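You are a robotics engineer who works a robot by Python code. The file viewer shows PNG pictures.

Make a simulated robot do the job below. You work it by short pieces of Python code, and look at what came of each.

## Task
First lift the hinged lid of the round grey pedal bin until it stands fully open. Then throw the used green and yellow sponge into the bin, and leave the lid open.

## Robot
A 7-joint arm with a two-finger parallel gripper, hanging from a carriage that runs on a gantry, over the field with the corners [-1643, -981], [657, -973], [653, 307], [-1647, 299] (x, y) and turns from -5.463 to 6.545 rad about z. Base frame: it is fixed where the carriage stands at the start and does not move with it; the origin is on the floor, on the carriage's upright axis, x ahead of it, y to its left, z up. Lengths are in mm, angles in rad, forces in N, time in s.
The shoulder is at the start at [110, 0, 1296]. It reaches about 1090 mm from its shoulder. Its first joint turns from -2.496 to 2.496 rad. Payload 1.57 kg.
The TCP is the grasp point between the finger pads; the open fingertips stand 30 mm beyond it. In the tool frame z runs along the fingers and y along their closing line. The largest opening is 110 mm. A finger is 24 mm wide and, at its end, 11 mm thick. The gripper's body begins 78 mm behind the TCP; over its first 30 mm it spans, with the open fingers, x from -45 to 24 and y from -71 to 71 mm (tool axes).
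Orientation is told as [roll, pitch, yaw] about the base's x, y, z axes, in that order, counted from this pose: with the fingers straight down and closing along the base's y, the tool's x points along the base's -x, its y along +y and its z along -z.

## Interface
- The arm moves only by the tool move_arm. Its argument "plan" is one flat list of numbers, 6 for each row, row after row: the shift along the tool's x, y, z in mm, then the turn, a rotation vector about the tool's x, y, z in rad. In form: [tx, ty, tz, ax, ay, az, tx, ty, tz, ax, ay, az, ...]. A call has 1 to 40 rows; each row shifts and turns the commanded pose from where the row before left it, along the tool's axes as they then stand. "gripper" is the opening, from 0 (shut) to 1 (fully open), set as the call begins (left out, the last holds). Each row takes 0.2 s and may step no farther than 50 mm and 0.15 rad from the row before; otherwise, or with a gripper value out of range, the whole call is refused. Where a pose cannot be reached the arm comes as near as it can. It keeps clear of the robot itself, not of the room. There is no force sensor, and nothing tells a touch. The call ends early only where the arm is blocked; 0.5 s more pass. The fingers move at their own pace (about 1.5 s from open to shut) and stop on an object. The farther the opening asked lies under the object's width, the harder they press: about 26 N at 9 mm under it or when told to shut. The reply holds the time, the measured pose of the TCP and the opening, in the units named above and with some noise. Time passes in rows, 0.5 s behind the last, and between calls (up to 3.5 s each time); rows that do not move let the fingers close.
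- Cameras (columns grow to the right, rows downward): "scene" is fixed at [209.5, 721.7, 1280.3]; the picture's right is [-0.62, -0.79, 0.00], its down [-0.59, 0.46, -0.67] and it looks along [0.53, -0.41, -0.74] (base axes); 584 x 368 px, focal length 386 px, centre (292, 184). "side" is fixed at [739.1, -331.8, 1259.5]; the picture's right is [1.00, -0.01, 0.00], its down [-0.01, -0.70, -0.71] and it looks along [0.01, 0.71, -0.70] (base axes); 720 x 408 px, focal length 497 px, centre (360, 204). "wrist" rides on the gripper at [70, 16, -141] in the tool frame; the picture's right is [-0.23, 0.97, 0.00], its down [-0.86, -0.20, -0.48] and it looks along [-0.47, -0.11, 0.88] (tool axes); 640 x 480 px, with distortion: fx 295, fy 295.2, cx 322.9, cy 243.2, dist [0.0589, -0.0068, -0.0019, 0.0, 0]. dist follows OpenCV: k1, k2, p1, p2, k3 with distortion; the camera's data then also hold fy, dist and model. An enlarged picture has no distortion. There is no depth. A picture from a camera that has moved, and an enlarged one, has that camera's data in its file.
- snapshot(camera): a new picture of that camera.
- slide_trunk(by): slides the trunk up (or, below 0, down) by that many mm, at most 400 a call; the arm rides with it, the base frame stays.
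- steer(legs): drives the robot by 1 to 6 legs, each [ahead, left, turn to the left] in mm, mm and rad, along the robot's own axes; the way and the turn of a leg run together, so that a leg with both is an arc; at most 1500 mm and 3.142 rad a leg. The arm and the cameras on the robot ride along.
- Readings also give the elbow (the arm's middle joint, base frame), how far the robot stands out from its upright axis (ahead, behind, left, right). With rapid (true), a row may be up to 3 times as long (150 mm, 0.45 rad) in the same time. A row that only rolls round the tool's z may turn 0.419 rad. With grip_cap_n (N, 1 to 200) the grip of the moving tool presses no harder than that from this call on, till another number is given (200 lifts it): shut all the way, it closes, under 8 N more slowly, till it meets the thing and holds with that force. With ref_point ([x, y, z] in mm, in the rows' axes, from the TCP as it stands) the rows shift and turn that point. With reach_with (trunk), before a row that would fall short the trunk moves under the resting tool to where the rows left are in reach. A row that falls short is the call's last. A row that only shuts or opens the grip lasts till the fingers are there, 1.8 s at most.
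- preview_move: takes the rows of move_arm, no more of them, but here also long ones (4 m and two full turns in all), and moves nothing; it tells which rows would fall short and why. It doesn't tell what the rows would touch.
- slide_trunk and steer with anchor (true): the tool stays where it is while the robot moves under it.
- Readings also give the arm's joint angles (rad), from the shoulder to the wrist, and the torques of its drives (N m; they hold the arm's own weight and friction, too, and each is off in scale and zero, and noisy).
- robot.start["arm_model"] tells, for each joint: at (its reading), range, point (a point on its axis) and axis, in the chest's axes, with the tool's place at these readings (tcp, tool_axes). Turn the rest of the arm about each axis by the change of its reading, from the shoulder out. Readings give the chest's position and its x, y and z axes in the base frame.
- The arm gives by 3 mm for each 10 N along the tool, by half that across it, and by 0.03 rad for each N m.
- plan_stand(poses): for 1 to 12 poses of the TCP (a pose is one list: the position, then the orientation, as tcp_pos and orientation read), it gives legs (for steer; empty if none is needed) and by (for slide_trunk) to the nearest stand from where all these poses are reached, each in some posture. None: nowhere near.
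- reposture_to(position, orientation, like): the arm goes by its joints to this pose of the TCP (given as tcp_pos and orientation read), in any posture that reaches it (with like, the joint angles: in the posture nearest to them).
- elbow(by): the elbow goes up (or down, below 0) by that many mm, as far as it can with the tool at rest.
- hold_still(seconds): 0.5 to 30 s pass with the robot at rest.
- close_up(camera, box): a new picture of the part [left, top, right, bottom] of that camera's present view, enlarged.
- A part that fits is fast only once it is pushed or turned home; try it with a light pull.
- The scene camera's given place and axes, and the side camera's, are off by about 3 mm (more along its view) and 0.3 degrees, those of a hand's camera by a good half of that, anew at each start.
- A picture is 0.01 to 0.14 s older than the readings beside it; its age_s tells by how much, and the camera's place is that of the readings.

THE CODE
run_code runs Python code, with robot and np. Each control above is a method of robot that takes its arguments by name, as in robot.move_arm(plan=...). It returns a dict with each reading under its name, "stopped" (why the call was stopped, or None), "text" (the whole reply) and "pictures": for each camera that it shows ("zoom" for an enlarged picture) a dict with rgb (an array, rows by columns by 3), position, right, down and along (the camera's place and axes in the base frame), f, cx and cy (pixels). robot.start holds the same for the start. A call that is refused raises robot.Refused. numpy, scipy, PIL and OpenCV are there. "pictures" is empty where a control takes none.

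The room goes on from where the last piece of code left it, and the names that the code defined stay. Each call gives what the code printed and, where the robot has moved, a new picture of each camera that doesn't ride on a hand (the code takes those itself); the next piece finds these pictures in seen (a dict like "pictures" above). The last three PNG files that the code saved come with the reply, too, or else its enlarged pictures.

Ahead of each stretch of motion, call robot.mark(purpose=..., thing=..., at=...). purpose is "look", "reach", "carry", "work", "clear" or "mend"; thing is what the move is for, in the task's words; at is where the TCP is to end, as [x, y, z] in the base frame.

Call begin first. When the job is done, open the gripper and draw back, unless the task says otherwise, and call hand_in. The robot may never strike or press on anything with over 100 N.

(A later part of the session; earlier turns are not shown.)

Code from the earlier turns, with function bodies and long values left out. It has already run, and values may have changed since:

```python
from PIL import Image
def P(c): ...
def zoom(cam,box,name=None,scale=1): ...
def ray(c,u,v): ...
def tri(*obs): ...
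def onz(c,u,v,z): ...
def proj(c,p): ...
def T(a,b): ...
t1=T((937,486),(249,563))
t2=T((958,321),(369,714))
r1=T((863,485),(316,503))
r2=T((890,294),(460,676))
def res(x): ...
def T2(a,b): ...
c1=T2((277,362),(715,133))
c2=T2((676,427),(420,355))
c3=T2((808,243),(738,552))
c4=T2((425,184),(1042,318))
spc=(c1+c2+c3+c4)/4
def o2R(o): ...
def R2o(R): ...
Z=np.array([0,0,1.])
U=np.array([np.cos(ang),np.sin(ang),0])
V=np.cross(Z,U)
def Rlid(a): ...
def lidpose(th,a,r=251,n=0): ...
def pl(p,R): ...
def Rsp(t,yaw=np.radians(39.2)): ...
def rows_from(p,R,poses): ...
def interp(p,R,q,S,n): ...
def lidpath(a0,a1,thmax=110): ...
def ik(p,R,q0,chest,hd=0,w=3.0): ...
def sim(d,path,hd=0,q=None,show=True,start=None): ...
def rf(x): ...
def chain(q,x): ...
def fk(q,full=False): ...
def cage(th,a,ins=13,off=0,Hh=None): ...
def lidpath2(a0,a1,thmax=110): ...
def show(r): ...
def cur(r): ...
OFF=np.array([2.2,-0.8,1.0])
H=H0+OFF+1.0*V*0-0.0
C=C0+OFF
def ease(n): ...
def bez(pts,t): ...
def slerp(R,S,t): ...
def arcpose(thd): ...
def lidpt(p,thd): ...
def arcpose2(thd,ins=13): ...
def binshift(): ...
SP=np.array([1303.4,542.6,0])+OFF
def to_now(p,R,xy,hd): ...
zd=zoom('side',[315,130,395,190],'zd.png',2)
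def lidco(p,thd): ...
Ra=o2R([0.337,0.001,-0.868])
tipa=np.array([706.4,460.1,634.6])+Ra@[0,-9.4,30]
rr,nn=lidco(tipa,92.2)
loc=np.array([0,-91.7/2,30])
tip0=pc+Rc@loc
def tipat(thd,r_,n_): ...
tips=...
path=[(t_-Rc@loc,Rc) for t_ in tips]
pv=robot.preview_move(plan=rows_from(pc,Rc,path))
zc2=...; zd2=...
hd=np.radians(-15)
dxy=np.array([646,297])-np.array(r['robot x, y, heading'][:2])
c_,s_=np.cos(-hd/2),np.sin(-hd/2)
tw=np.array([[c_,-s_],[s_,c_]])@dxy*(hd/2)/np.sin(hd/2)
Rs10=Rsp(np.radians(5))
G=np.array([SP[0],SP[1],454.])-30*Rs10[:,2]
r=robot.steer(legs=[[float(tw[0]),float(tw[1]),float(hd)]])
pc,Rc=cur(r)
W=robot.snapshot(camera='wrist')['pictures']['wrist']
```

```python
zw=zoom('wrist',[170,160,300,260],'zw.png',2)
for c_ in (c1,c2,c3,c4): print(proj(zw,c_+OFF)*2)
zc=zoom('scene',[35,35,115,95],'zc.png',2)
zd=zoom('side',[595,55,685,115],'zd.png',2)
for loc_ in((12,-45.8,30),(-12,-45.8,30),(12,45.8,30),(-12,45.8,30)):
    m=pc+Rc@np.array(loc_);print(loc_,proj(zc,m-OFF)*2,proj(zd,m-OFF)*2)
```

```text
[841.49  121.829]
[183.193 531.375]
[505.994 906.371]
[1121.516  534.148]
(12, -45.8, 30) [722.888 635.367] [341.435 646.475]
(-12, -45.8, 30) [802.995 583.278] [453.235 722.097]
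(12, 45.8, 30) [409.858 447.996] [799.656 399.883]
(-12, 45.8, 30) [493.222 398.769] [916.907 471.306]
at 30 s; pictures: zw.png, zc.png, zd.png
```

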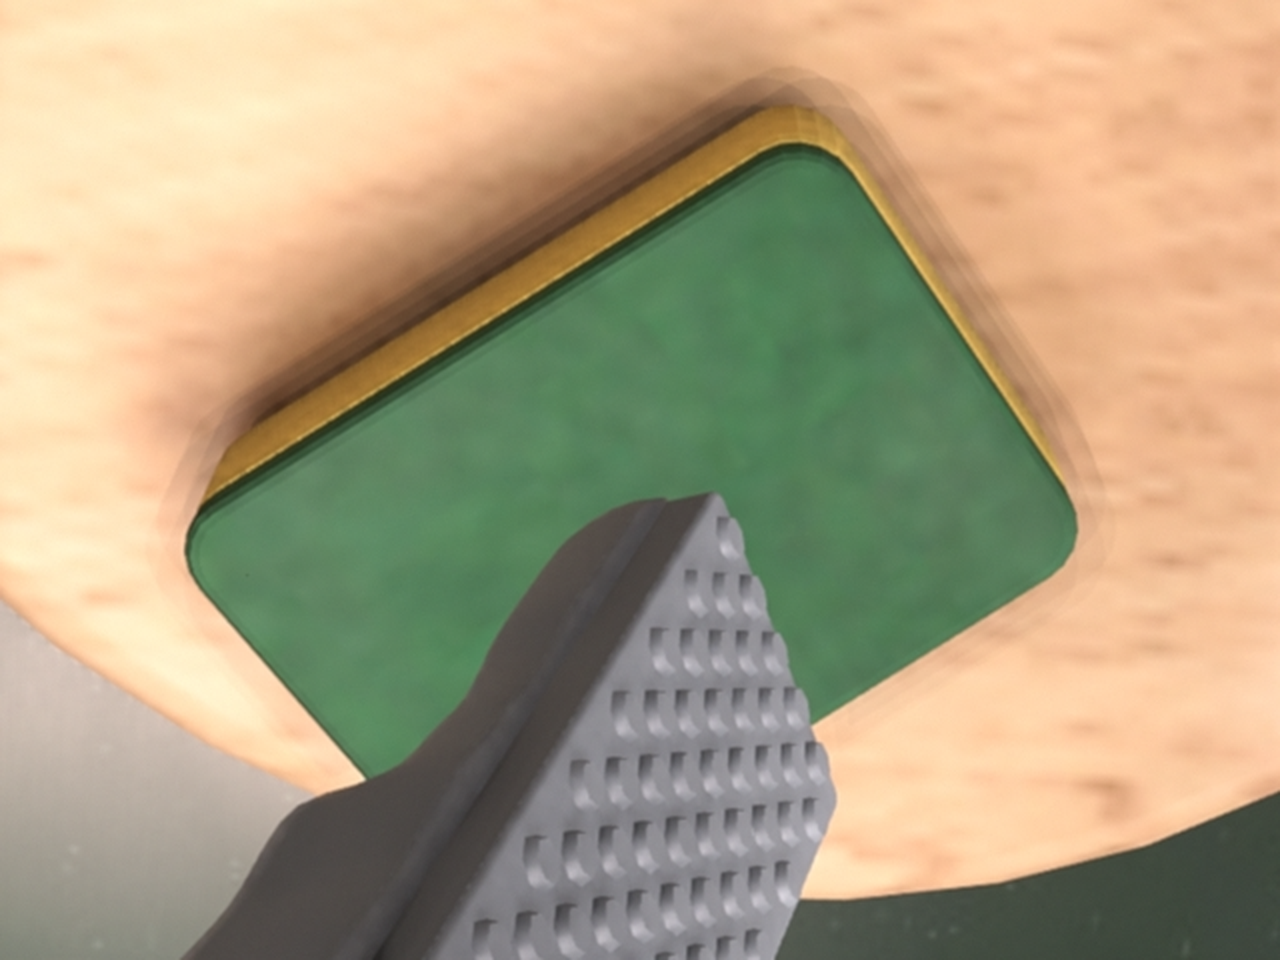

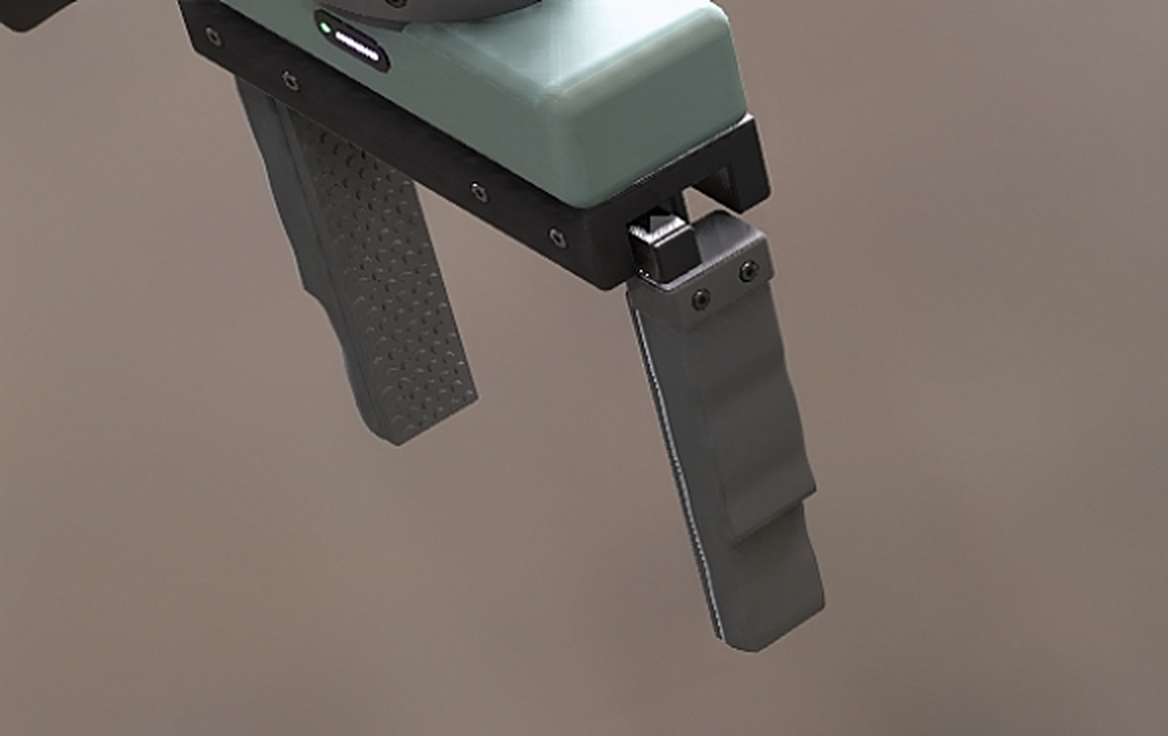

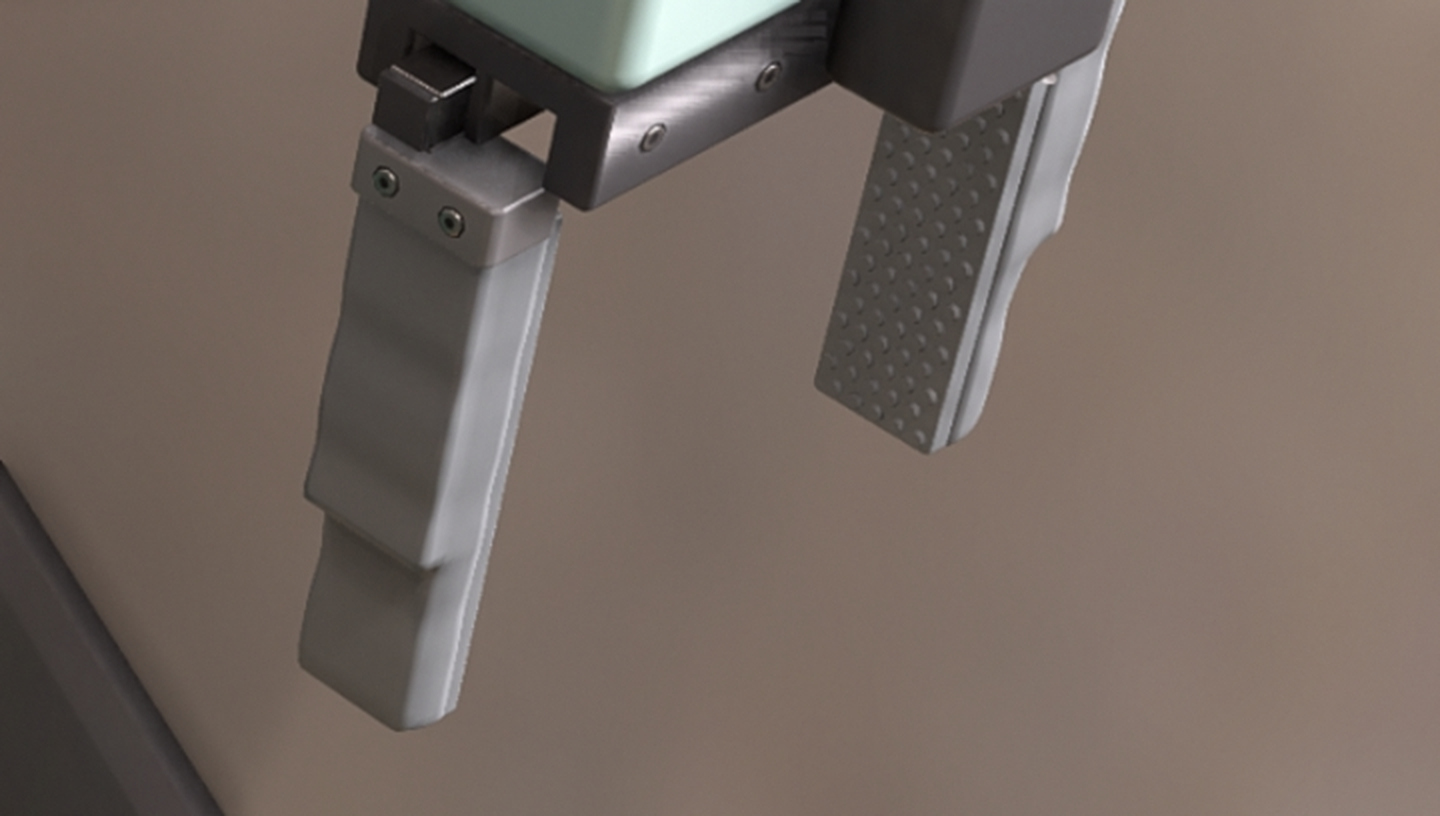

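```python
offs=[]
for a,b,loc_ in (((398,445),(815,384),(12,46.5,30)),((478,398),(930,454),(-12,46.5,30))):
    p,e=tri((zc,a[0]/2,a[1]/2),(zd,b[0]/2,b[1]/2));offs.append(pc+Rc@np.array(loc_)-p)
print(offs)
o2=np.mean(offs,0);SP2=spc+o2;print(SP2)
Rgs=Rsp(np.radians(5));G=np.array([SP2[0],SP2[1],max(454.,SP2[2]-24)])-30*Rgs[:,2]
def trap(n,k=2):
    w=np.minimum(np.minimum(np.arange(1,n+1),np.arange(n,0,-1)),k+1).astype(float);return np.cumsum(w)/w.sum()
n=18;sr=np.r_[trap(15,1),np.ones(3)];sz=trap(n,2);sx=np.r_[trap(14,2),np.ones(4)]
path=[(np.r_[pc[:2]+(G[:2]-pc[:2])*sx[i],pc[2]+(G[2]-pc[2])*sz[i]],slerp(Rc,Rgs,sr[i])) for i in range(n)]
rows=np.array(rows_from(pc,Rc,path)).reshape(-1,6);print(np.linalg.norm(rows[:,:3],axis=1).max(),np.linalg.norm(rows[:,3:],axis=1).max())
print(np.array([np.r_[p,np.degrees(R2o(R)[2])] for p,R in path]).round(0)[-8:])
pv=robot.preview_move(plan=rows_from(pc,Rc,path));print(pv['text'])
if 'every row' in pv['text']:
    robot.mark(purpose='reach',thing='green and yellow sponge',at=[float(x) for x in G])
    r=robot.move_arm(plan=rows_from(pc,Rc,path));show(r);pc,Rc=cur(r)
    W=robot.snapshot(camera='wrist')['pictures']['wrist'];Image.fromarray(W['rgb']).save('w.png')
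    zoom('side',[540,130,660,220],'zd.png',1);zoom('scene',[80,80,180,160],'zc.png',1)
```

```text
[array([ 0.305, -2.55 ,  0.168]), array([ 0.168, -3.444,  0.487])]
[1303.631  539.574  478.584]
14.723261182438586 0.13097214332941545
[[1309.  550.  562.   13.]
 [1305.  544.  549.   20.]
 [1303.  540.  536.   28.]
 [1302.  538.  523.   35.]
 [1302.  538.  510.   39.]
 [1302.  538.  497.   39.]
 [1302.  538.  489.   39.]
 [1302.  538.  484.   39.]]
every row is in reach
t: 33.5
tcp_pos: [1302.7, 536.8, 485.2]
orientation: [0.0, -0.087, 0.68]
width: 91.7
joint angles: [-0.021, 0.358, -0.429, 0.016, -0.379, -0.408, -0.033]
joint torques: [0.1, 15.02, -4.86, 3.75, -0.05, -0.04, -0.04]
elbow: [1127.7, 399.6, 847.9]
joints allow a turn about the tool's z of: [3.142, -2.967]
trunk travel left (down, up): [-32.0, 563.0]
robot x, y, heading: [646.6, 292.3, -0.271]
stands out: [625.0, 140.0, 459.0, 100.0]
chest position: [647.8, 295.8, 1091.9]
chest axes: [[0.9641, -0.2654, 0.0], [0.2654, 0.9641, 0.0001], [0.0, -0.0001, 1.0]]
at 33 s; pictures: scene, side, w.png, zd.png, zc.png
```

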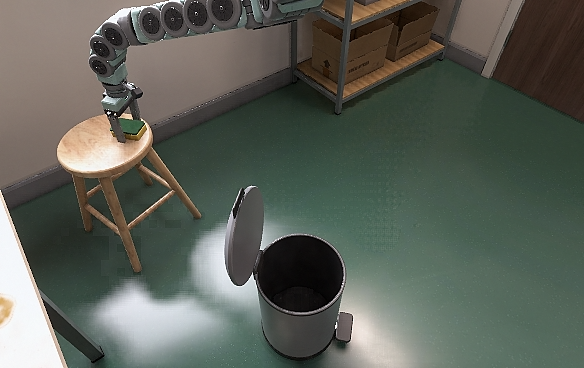

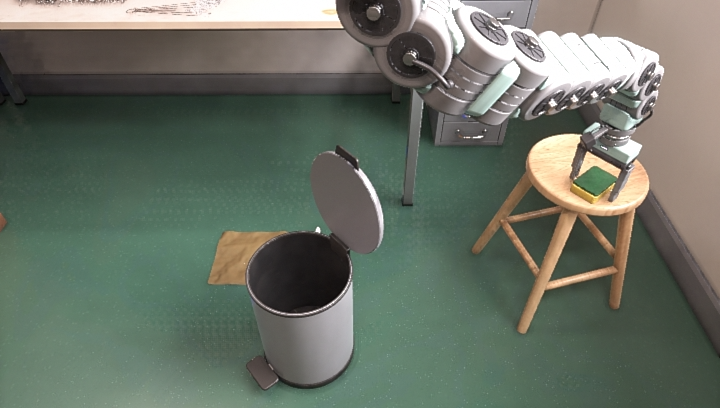

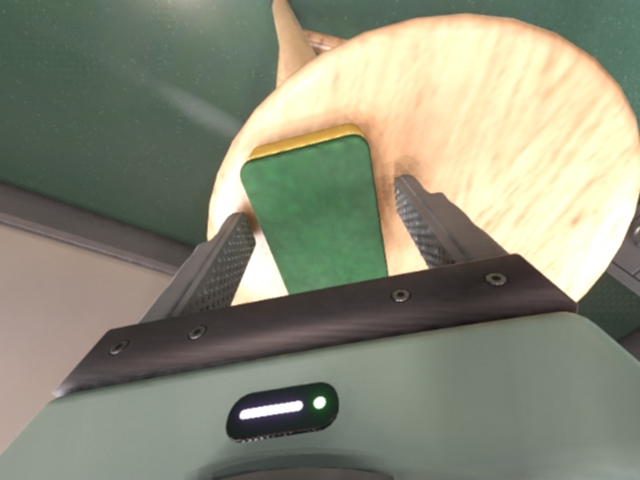

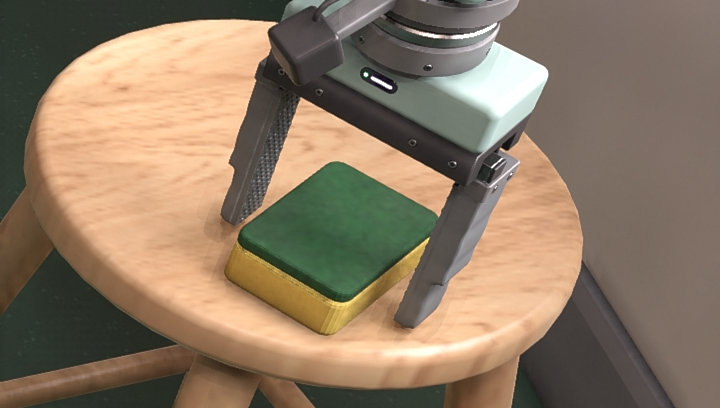

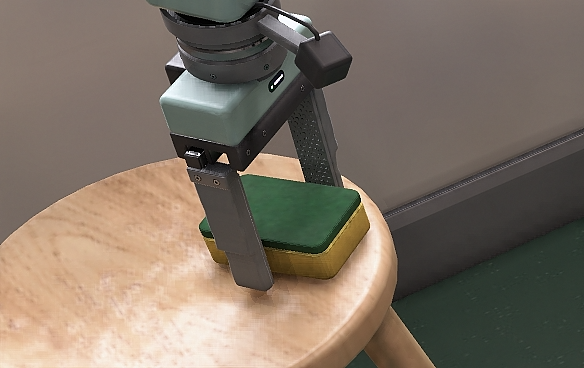

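```python
B=np.array([C[0],C[1],0])-8*U
dirb=(B-np.r_[pc[:2],0]);dirb/=np.linalg.norm(dirb)
for back in (100,130,160):
    E=np.r_[pc[:2],697]+dirb*back
    D=np.r_[E[:2],385]
    print(back,robot.preview_move(plan=rows_from(pc,Rc,[(pc+[0,0,60],Rc),(E,Rc),(D,Rc),(D+[0,0,200],Rc)]))['text'])
back=130;E=np.r_[pc[:2],697]+dirb*back
path=[(bez([pc,pc+[0,0,130],E],t),Rc) for t in trap(10,2)]
pv=robot.preview_move(plan=rows_from(pc,Rc,path));print(pv['text'])
if 'every row' in pv['text']:
    r=robot.move_arm(plan=[0,0,0,0,0,0],gripper=0,grip_cap_n=10);show(r)
    if 40<r['width']<72:
        robot.mark(purpose='carry',thing='green and yellow sponge',at=[float(B[0]),float(B[1]),385.])
        r=robot.move_arm(plan=rows_from(pc,Rc,path));show(r)
    pc,Rc=cur(r)
    W=robot.snapshot(camera='wrist')['pictures']['wrist'];Image.fromarray(W['rgb']).save('w.png')
```

```text
100 would fall short: row 2 (row 2: joint 3, 6 at its end (1 is at the shoulder); short by 24.0 mm and 0.0 rad; another posture of the arm reaches the last pose; with reach_with the robot looks for a place from which the rows are in reach)
130 would fall short: row 2 (row 2: joint 3, 6 at its end (1 is at the shoulder); short by 27.0 mm and 0.017 rad; another posture of the arm reaches the last pose; with reach_with the robot looks for a place from which the rows are in reach)
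160 would fall short: row 2 (row 2: joint 3, 6 at its end (1 is at the shoulder); short by 32.0 mm and 0.0 rad; another posture of the arm reaches the last pose; with reach_with the robot looks for a place from which the rows are in reach)
would fall short: row 9 (row 9: joint 3, 6 at its end (1 is at the shoulder); short by 25.0 mm and 0.0 rad; the last pose is in reach with the trunk moved by 50.0 mm; with reach_with the robot looks for a place from which the rows are in reach)
at 33 s; pictures: scene, side
```

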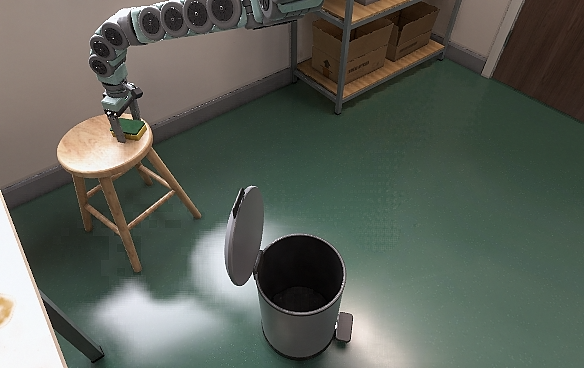

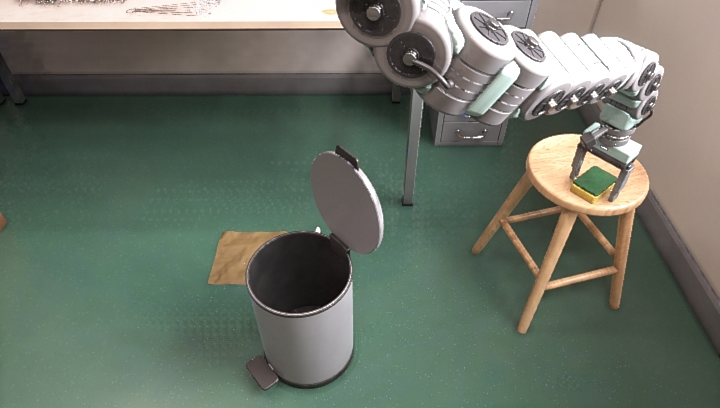

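```python
best=None
for tl in (15,20,25):
  for back in (130,100,60):
    E=np.r_[pc[:2],700]+dirb*back;RE=Rsp(np.radians(tl))
    path=[(bez([pc,pc+[0,0,130],E],t),slerp(Rc,RE,max(0,(t-0.1)/0.9))) for t in trap(10,2)]
    D=np.r_[E[:2],385];RD=Rsp(np.radians(8))
    pv=robot.preview_move(plan=rows_from(pc,Rc,path+interp(E,RE,D,RD,8)+[(D+[0,0,200],RD)]));print(tl,back,pv['text'][:140])
    if best is None and 'every row' in pv['text']: best=(tl,back,path)
if best:
    tl,back,path=best;print('chosen',tl,back)
    r=robot.move_arm(plan=[0,0,0,0,0,0],gripper=0,grip_cap_n=10);show(r)
    if 40<r['width']<72:
        robot.mark(purpose='carry',thing='green and yellow sponge',at=[float(B[0]),float(B[1]),385.])
        r=robot.move_arm(plan=rows_from(pc,Rc,path));show(r)
    pc,Rc=cur(r)
    W=robot.snapshot(camera='wrist')['pictures']['wrist'];Image.fromarray(W['rgb']).save('w.png')
```

```text
15 130 every row is in reach
15 100 every row is in reach
15 60 every row is in reach
20 130 every row is in reach
20 100 every row is in reach
20 60 every row is in reach
25 130 every row is in reach
25 100 every row is in reach
25 60 every row is in reach
chosen 15 130
t: 36.4
tcp_pos: [1302.2, 536.7, 485.5]
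orientation: [0.0, -0.086, 0.68]
width: 50.7
joint angles: [-0.016, 0.358, -0.433, 0.016, -0.38, -0.408, -0.031]
joint torques: [-0.45, 14.5, -5.07, 3.43, 0.05, 0.11, -0.02]
elbow: [1127.7, 399.6, 847.9]
joints allow a turn about the tool's z of: [3.142, -2.967]
trunk travel left (down, up): [-32.0, 563.0]
robot x, y, heading: [646.6, 292.3, -0.271]
stands out: [622.0, 140.0, 459.0, 100.0]
chest position: [647.8, 295.7, 1091.9]
chest axes: [[0.9642, -0.2654, 0.0], [0.2654, 0.9642, 0.0], [0.0, 0.0, 1.0]]
t: 42.9
tcp_pos: [1174.4, 507.6, 699.9]
orientation: [0.002, -0.257, 0.684]
width: 42.4
joint angles: [-0.667, 0.197, -0.628, 0.553, -1.477, -0.693, -0.942]
joint torques: [-0.22, 13.95, -2.52, 0.03, 0.7, 0.18, -0.02]
elbow: [923.1, 527.2, 895.9]
joints allow a turn about the tool's z of: [2.443, -3.491]
trunk travel left (down, up): [-32.0, 563.0]
robot x, y, heading: [646.6, 292.3, -0.271]
stands out: [500.0, 140.0, 381.0, 107.0]
chest position: [647.0, 294.4, 1065.3]
chest axes: [[0.9642, -0.2653, 0.0], [0.2653, 0.9642, 0.0], [0.0, 0.0, 1.0]]
at 43 s; pictures: scene, side, w.png
```

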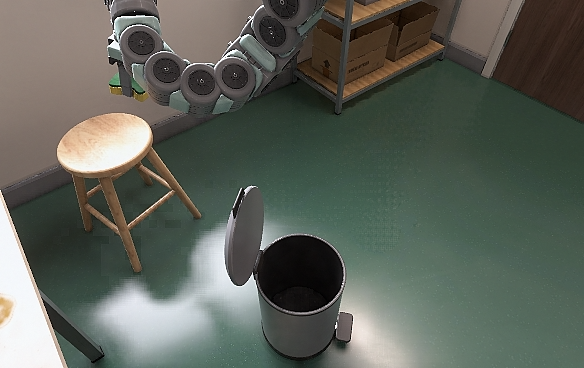

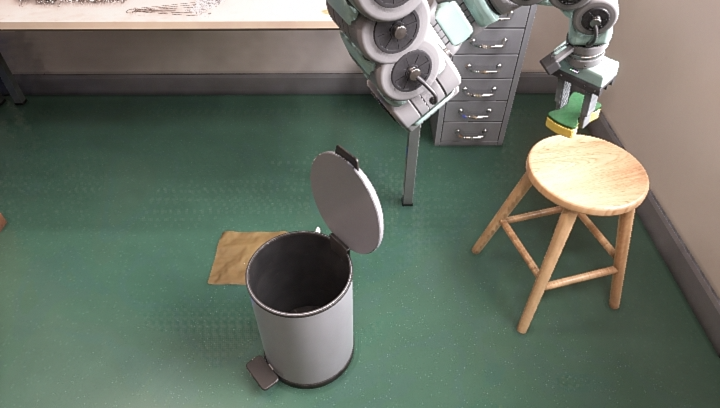

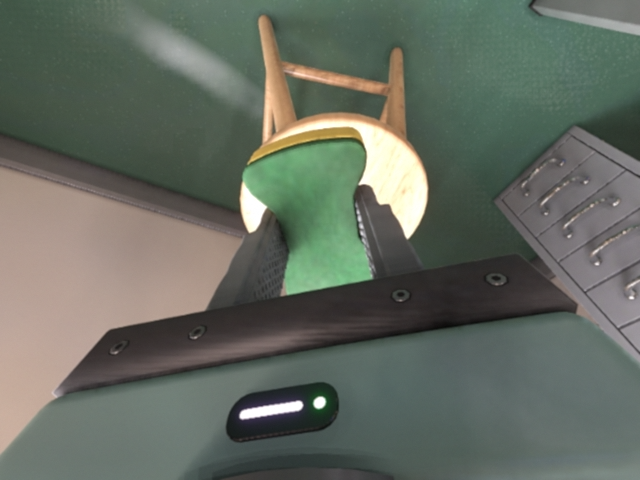

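```python
hd=r['robot x, y, heading'][2];dxy=B[:2]-pc[:2]
c_,s_=np.cos(-hd),np.sin(-hd);leg=np.array([[c_,-s_],[s_,c_]])@dxy;print(leg)
print((fk(np.array(r['joint angles']),True)[2][:,2]+r['chest position'][2]).round(0))
robot.mark(purpose='carry',thing='green and yellow sponge',at=[float(B[0]),float(B[1]),385.])
r=robot.steer(legs=[[float(leg[0]),float(leg[1]),0]]);show(r);pc,Rc=cur(r)
W=robot.snapshot(camera='wrist')['pictures']['wrist'];Image.fromarray(W['rgb']).save('w.png')
for tl in (5,8,12):
  for zz in (350,375):
    RD=Rsp(np.radians(tl));D=np.array([B[0],B[1],zz])
    print(tl,zz,robot.preview_move(plan=rows_from(pc,Rc,interp(pc,Rc,D,RD,10)))['text'][:150])
```

```text
[-515.635 -280.283]
[1150.  941.  843.  894.  933.  924.  866.]
t: 46.3
tcp_pos: [598.1, 367.7, 701.2]
orientation: [-0.007, -0.267, 0.687]
width: 42.4
joint angles: [-0.681, 0.195, -0.63, 0.559, -1.482, -0.686, -0.948]
joint torques: [-0.16, 12.83, -2.36, 0.23, 0.68, 0.23, -0.06]
elbow: [343.6, 386.9, 895.6]
trunk travel left (down, up): [-4.0, 591.0]
robot x, y, heading: [72.2, 152.6, -0.271]
stands out: [499.0, 140.0, 381.0, 107.0]
chest position: [71.1, 155.4, 1066.1]
chest axes: [[0.9646, -0.2638, 0.0003], [0.2638, 0.9646, 0.0002], [-0.0003, -0.0001, 1.0]]
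5 350 every row is in reach
5 375 every row is in reach
8 350 every row is in reach
8 375 every row is in reach
12 350 every row is in reach
12 375 every row is in reach
at 46 s; pictures: scene, side, w.png
```

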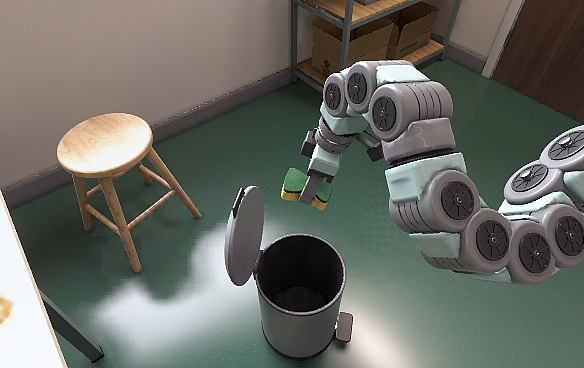

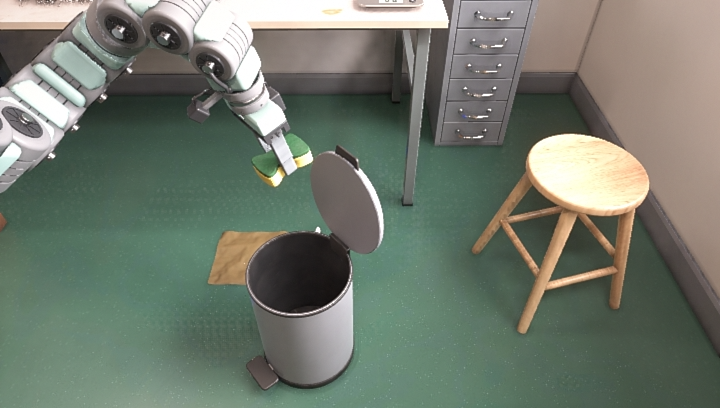

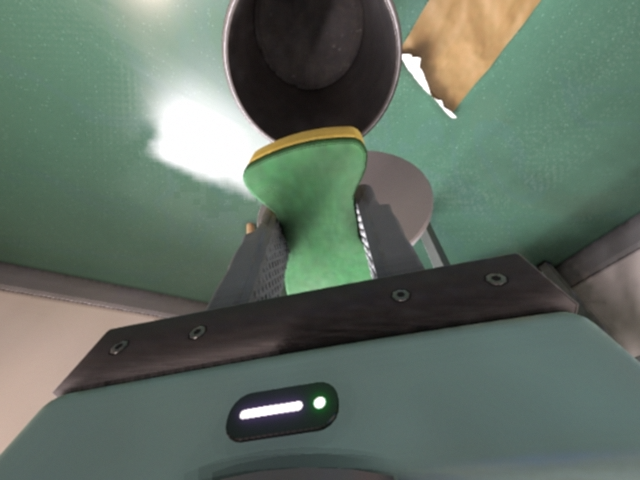

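```python
RD=Rsp(np.radians(9));D=np.array([B[0],B[1],358.])
path=[(pc+(D-pc)*t,slerp(Rc,RD,t**2)) for t in trap(12,3)]
pv=robot.preview_move(plan=rows_from(pc,Rc,path));print(pv['text'])
if 'every row' in pv['text']:
    robot.mark(purpose='carry',thing='green and yellow sponge',at=[float(x) for x in D])
    r=robot.move_arm(plan=rows_from(pc,Rc,path));show(r);pc,Rc=cur(r)
    if not r['stopped'] and np.linalg.norm(pc-D)<15:
        robot.mark(purpose='clear',thing='green and yellow sponge',at=[float(x) for x in D])
        r=robot.move_arm(plan=[0,0,0,0,0,0],gripper=1.0);show(r);pc,Rc=cur(r)
    W=robot.snapshot(camera='wrist')['pictures']['wrist'];Image.fromarray(W['rgb']).save('w.png')
```

```text
every row is in reach
t: 49.9
tcp_pos: [603.2, 377.5, 358.7]
orientation: [0.002, -0.16, 0.684]
width: 42.4
joint angles: [-0.154, 0.072, -0.412, 0.274, -0.733, -0.438, -0.464]
joint torques: [-0.11, 10.83, -7.92, 3.5, 0.34, 0.21, -0.05]
elbow: [365.7, 300.1, 693.4]
joints allow a turn about the tool's z of: [3.491, -2.618]
trunk travel left (down, up): [-12.0, 583.0]
robot x, y, heading: [71.8, 152.5, -0.271]
stands out: [507.0, 140.0, 397.0, 100.0]
chest position: [69.8, 153.9, 1073.9]
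chest axes: [[0.9646, -0.2638, 0.0001], [0.2638, 0.9646, 0.0001], [-0.0001, 0.0, 1.0]]
t: 51.2
tcp_pos: [603.0, 377.2, 359.0]
orientation: [0.002, -0.16, 0.684]
width: 109.6
joint angles: [-0.155, 0.072, -0.412, 0.274, -0.733, -0.438, -0.466]
joint torques: [-0.64, 11.51, -7.56, 3.17, 0.21, 0.17, -0.04]
elbow: [365.7, 300.1, 693.4]
joints allow a turn about the tool's z of: [3.491, -2.618]
trunk travel left (down, up): [-12.0, 583.0]
robot x, y, heading: [71.8, 152.5, -0.271]
stands out: [519.0, 140.0, 407.0, 100.0]
chest position: [69.7, 153.8, 1073.9]
chest axes: [[0.9646, -0.2638, 0.0], [0.2638, 0.9646, 0.0], [0.0, 0.0, 1.0]]
at 51 s; pictures: scene, side, w.png
```

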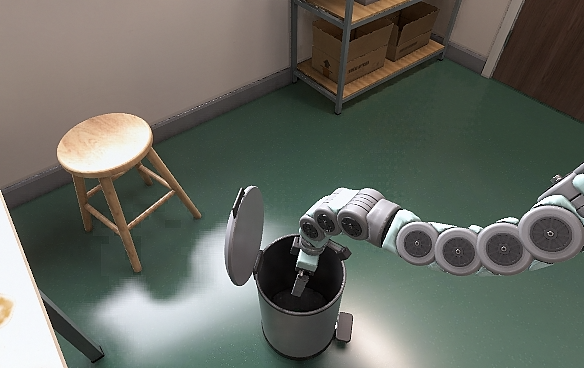

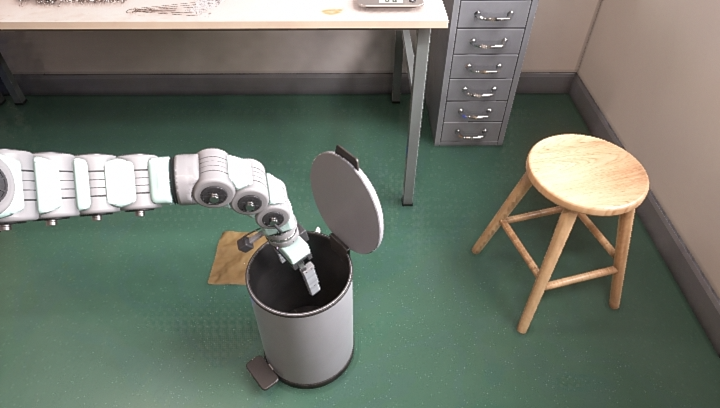

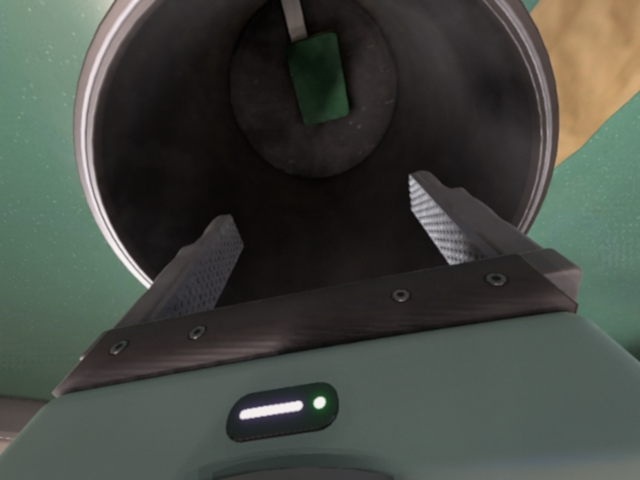

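```python
E=pc+np.array([0,0,200.])-70*U;RE=Rsp(np.radians(14))
path=[(bez([pc,pc+[0,0,120],E],t),slerp(Rc,RE,t)) for t in trap(9,2)]
pv=robot.preview_move(plan=rows_from(pc,Rc,path));print(pv['text'])
if 'every row' in pv['text']:
    robot.mark(purpose='clear',thing='pedal bin',at=[float(x) for x in E])
    r=robot.move_arm(plan=rows_from(pc,Rc,path));show(r);pc,Rc=cur(r)
    W=robot.snapshot(camera='wrist')['pictures']['wrist'];Image.fromarray(W['rgb']).save('w.png')
    print(binshift()[0])
    zd3=zoom('side',[315,130,395,190],'zd.png',2);print(np.abs(zd3['rgb'][110:].astype(int)-zd2['rgb'][110:]).mean())
```

```text
every row is in reach
t: 53.6
tcp_pos: [549.8, 332.9, 556.5]
orientation: [-0.002, -0.245, 0.684]
width: 109.6
joint angles: [-0.693, 0.044, -0.531, 0.579, -1.061, -0.621, -0.897]
joint torques: [-0.1, 11.6, -2.34, 1.51, 0.48, 0.18, 0.0]
elbow: [287.9, 342.8, 785.5]
joints allow a turn about the tool's z of: [3.84, -2.269]
trunk travel left (down, up): [-20.0, 575.0]
robot x, y, heading: [71.8, 152.5, -0.271]
stands out: [480.0, 140.0, 352.0, 107.0]
chest position: [71.6, 154.1, 1082.4]
chest axes: [[0.9646, -0.2638, 0.0], [0.2638, 0.9646, 0.0], [0.0, 0.0, 1.0]]
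[(0.999, array([-0.12,  0.03], dtype=float32)), (0.996, array([ 0.04, -0.14], dtype=float32)), (0.998, array([ 0.02, -0.1 ], dtype=float32))]
1.4041713273676362
at 54 s; pictures: scene, side, w.png, zd.png
```

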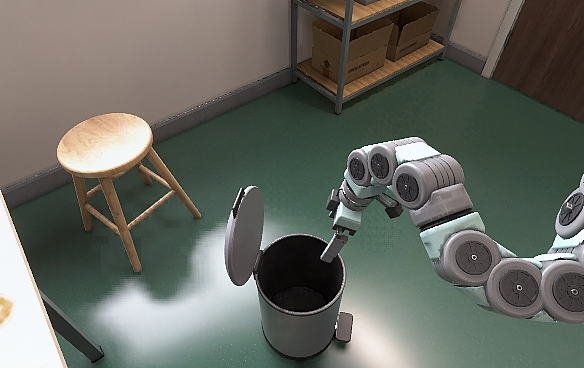

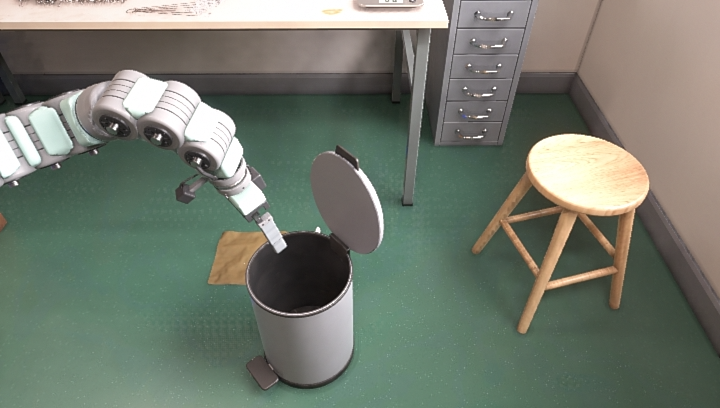

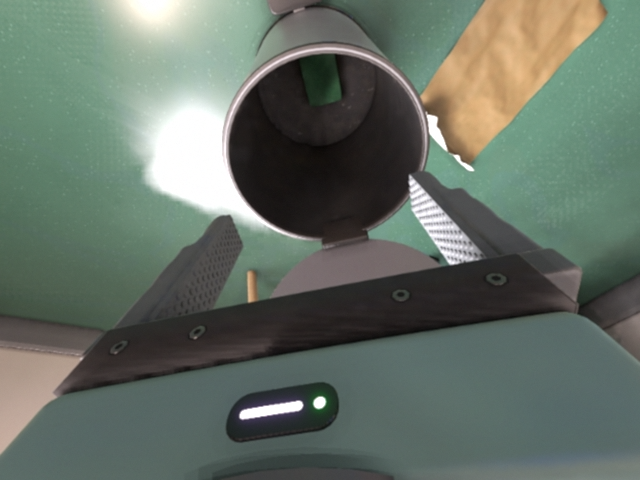

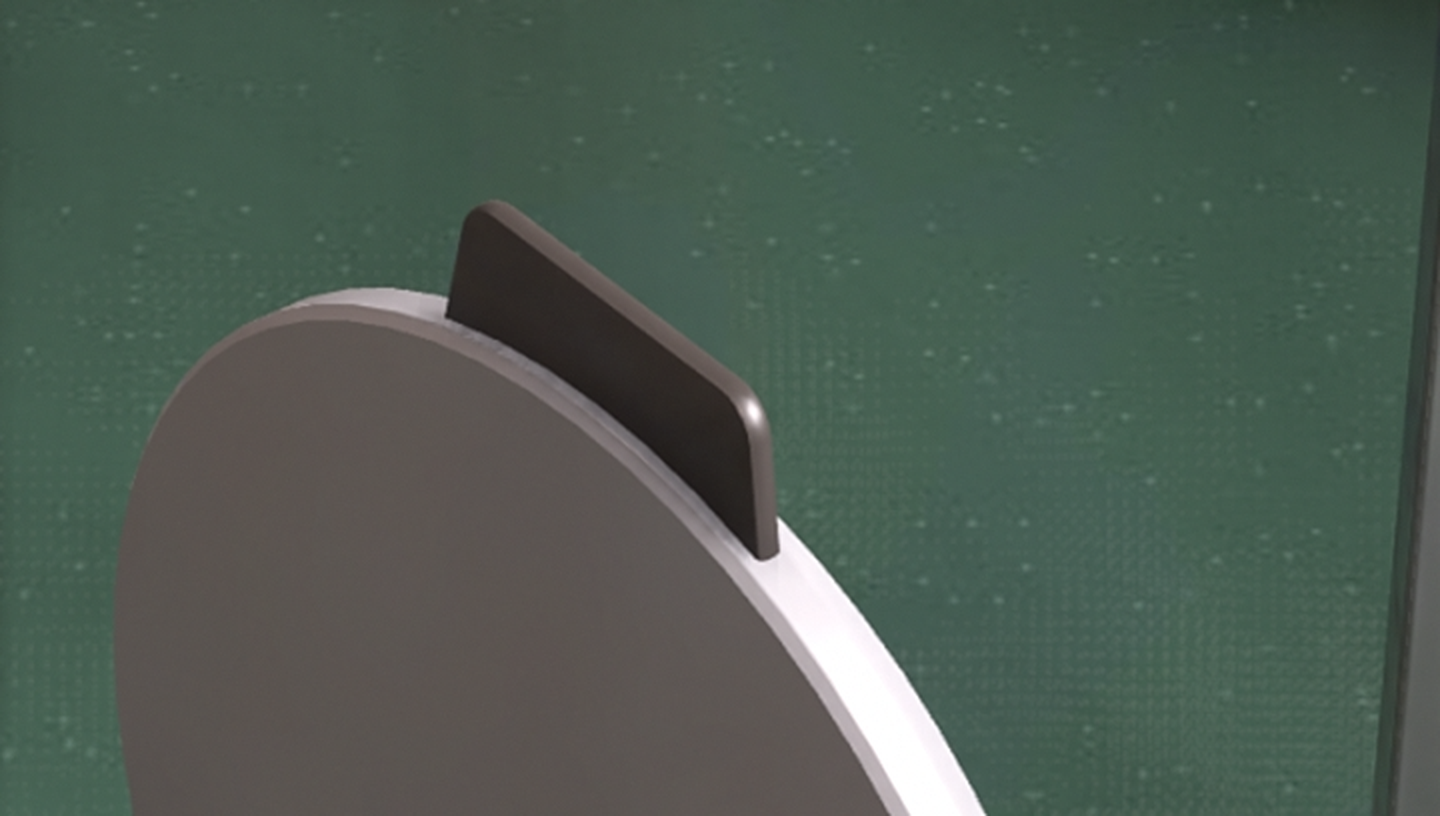

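Request:
hand_in()

```text
Handed in.
```

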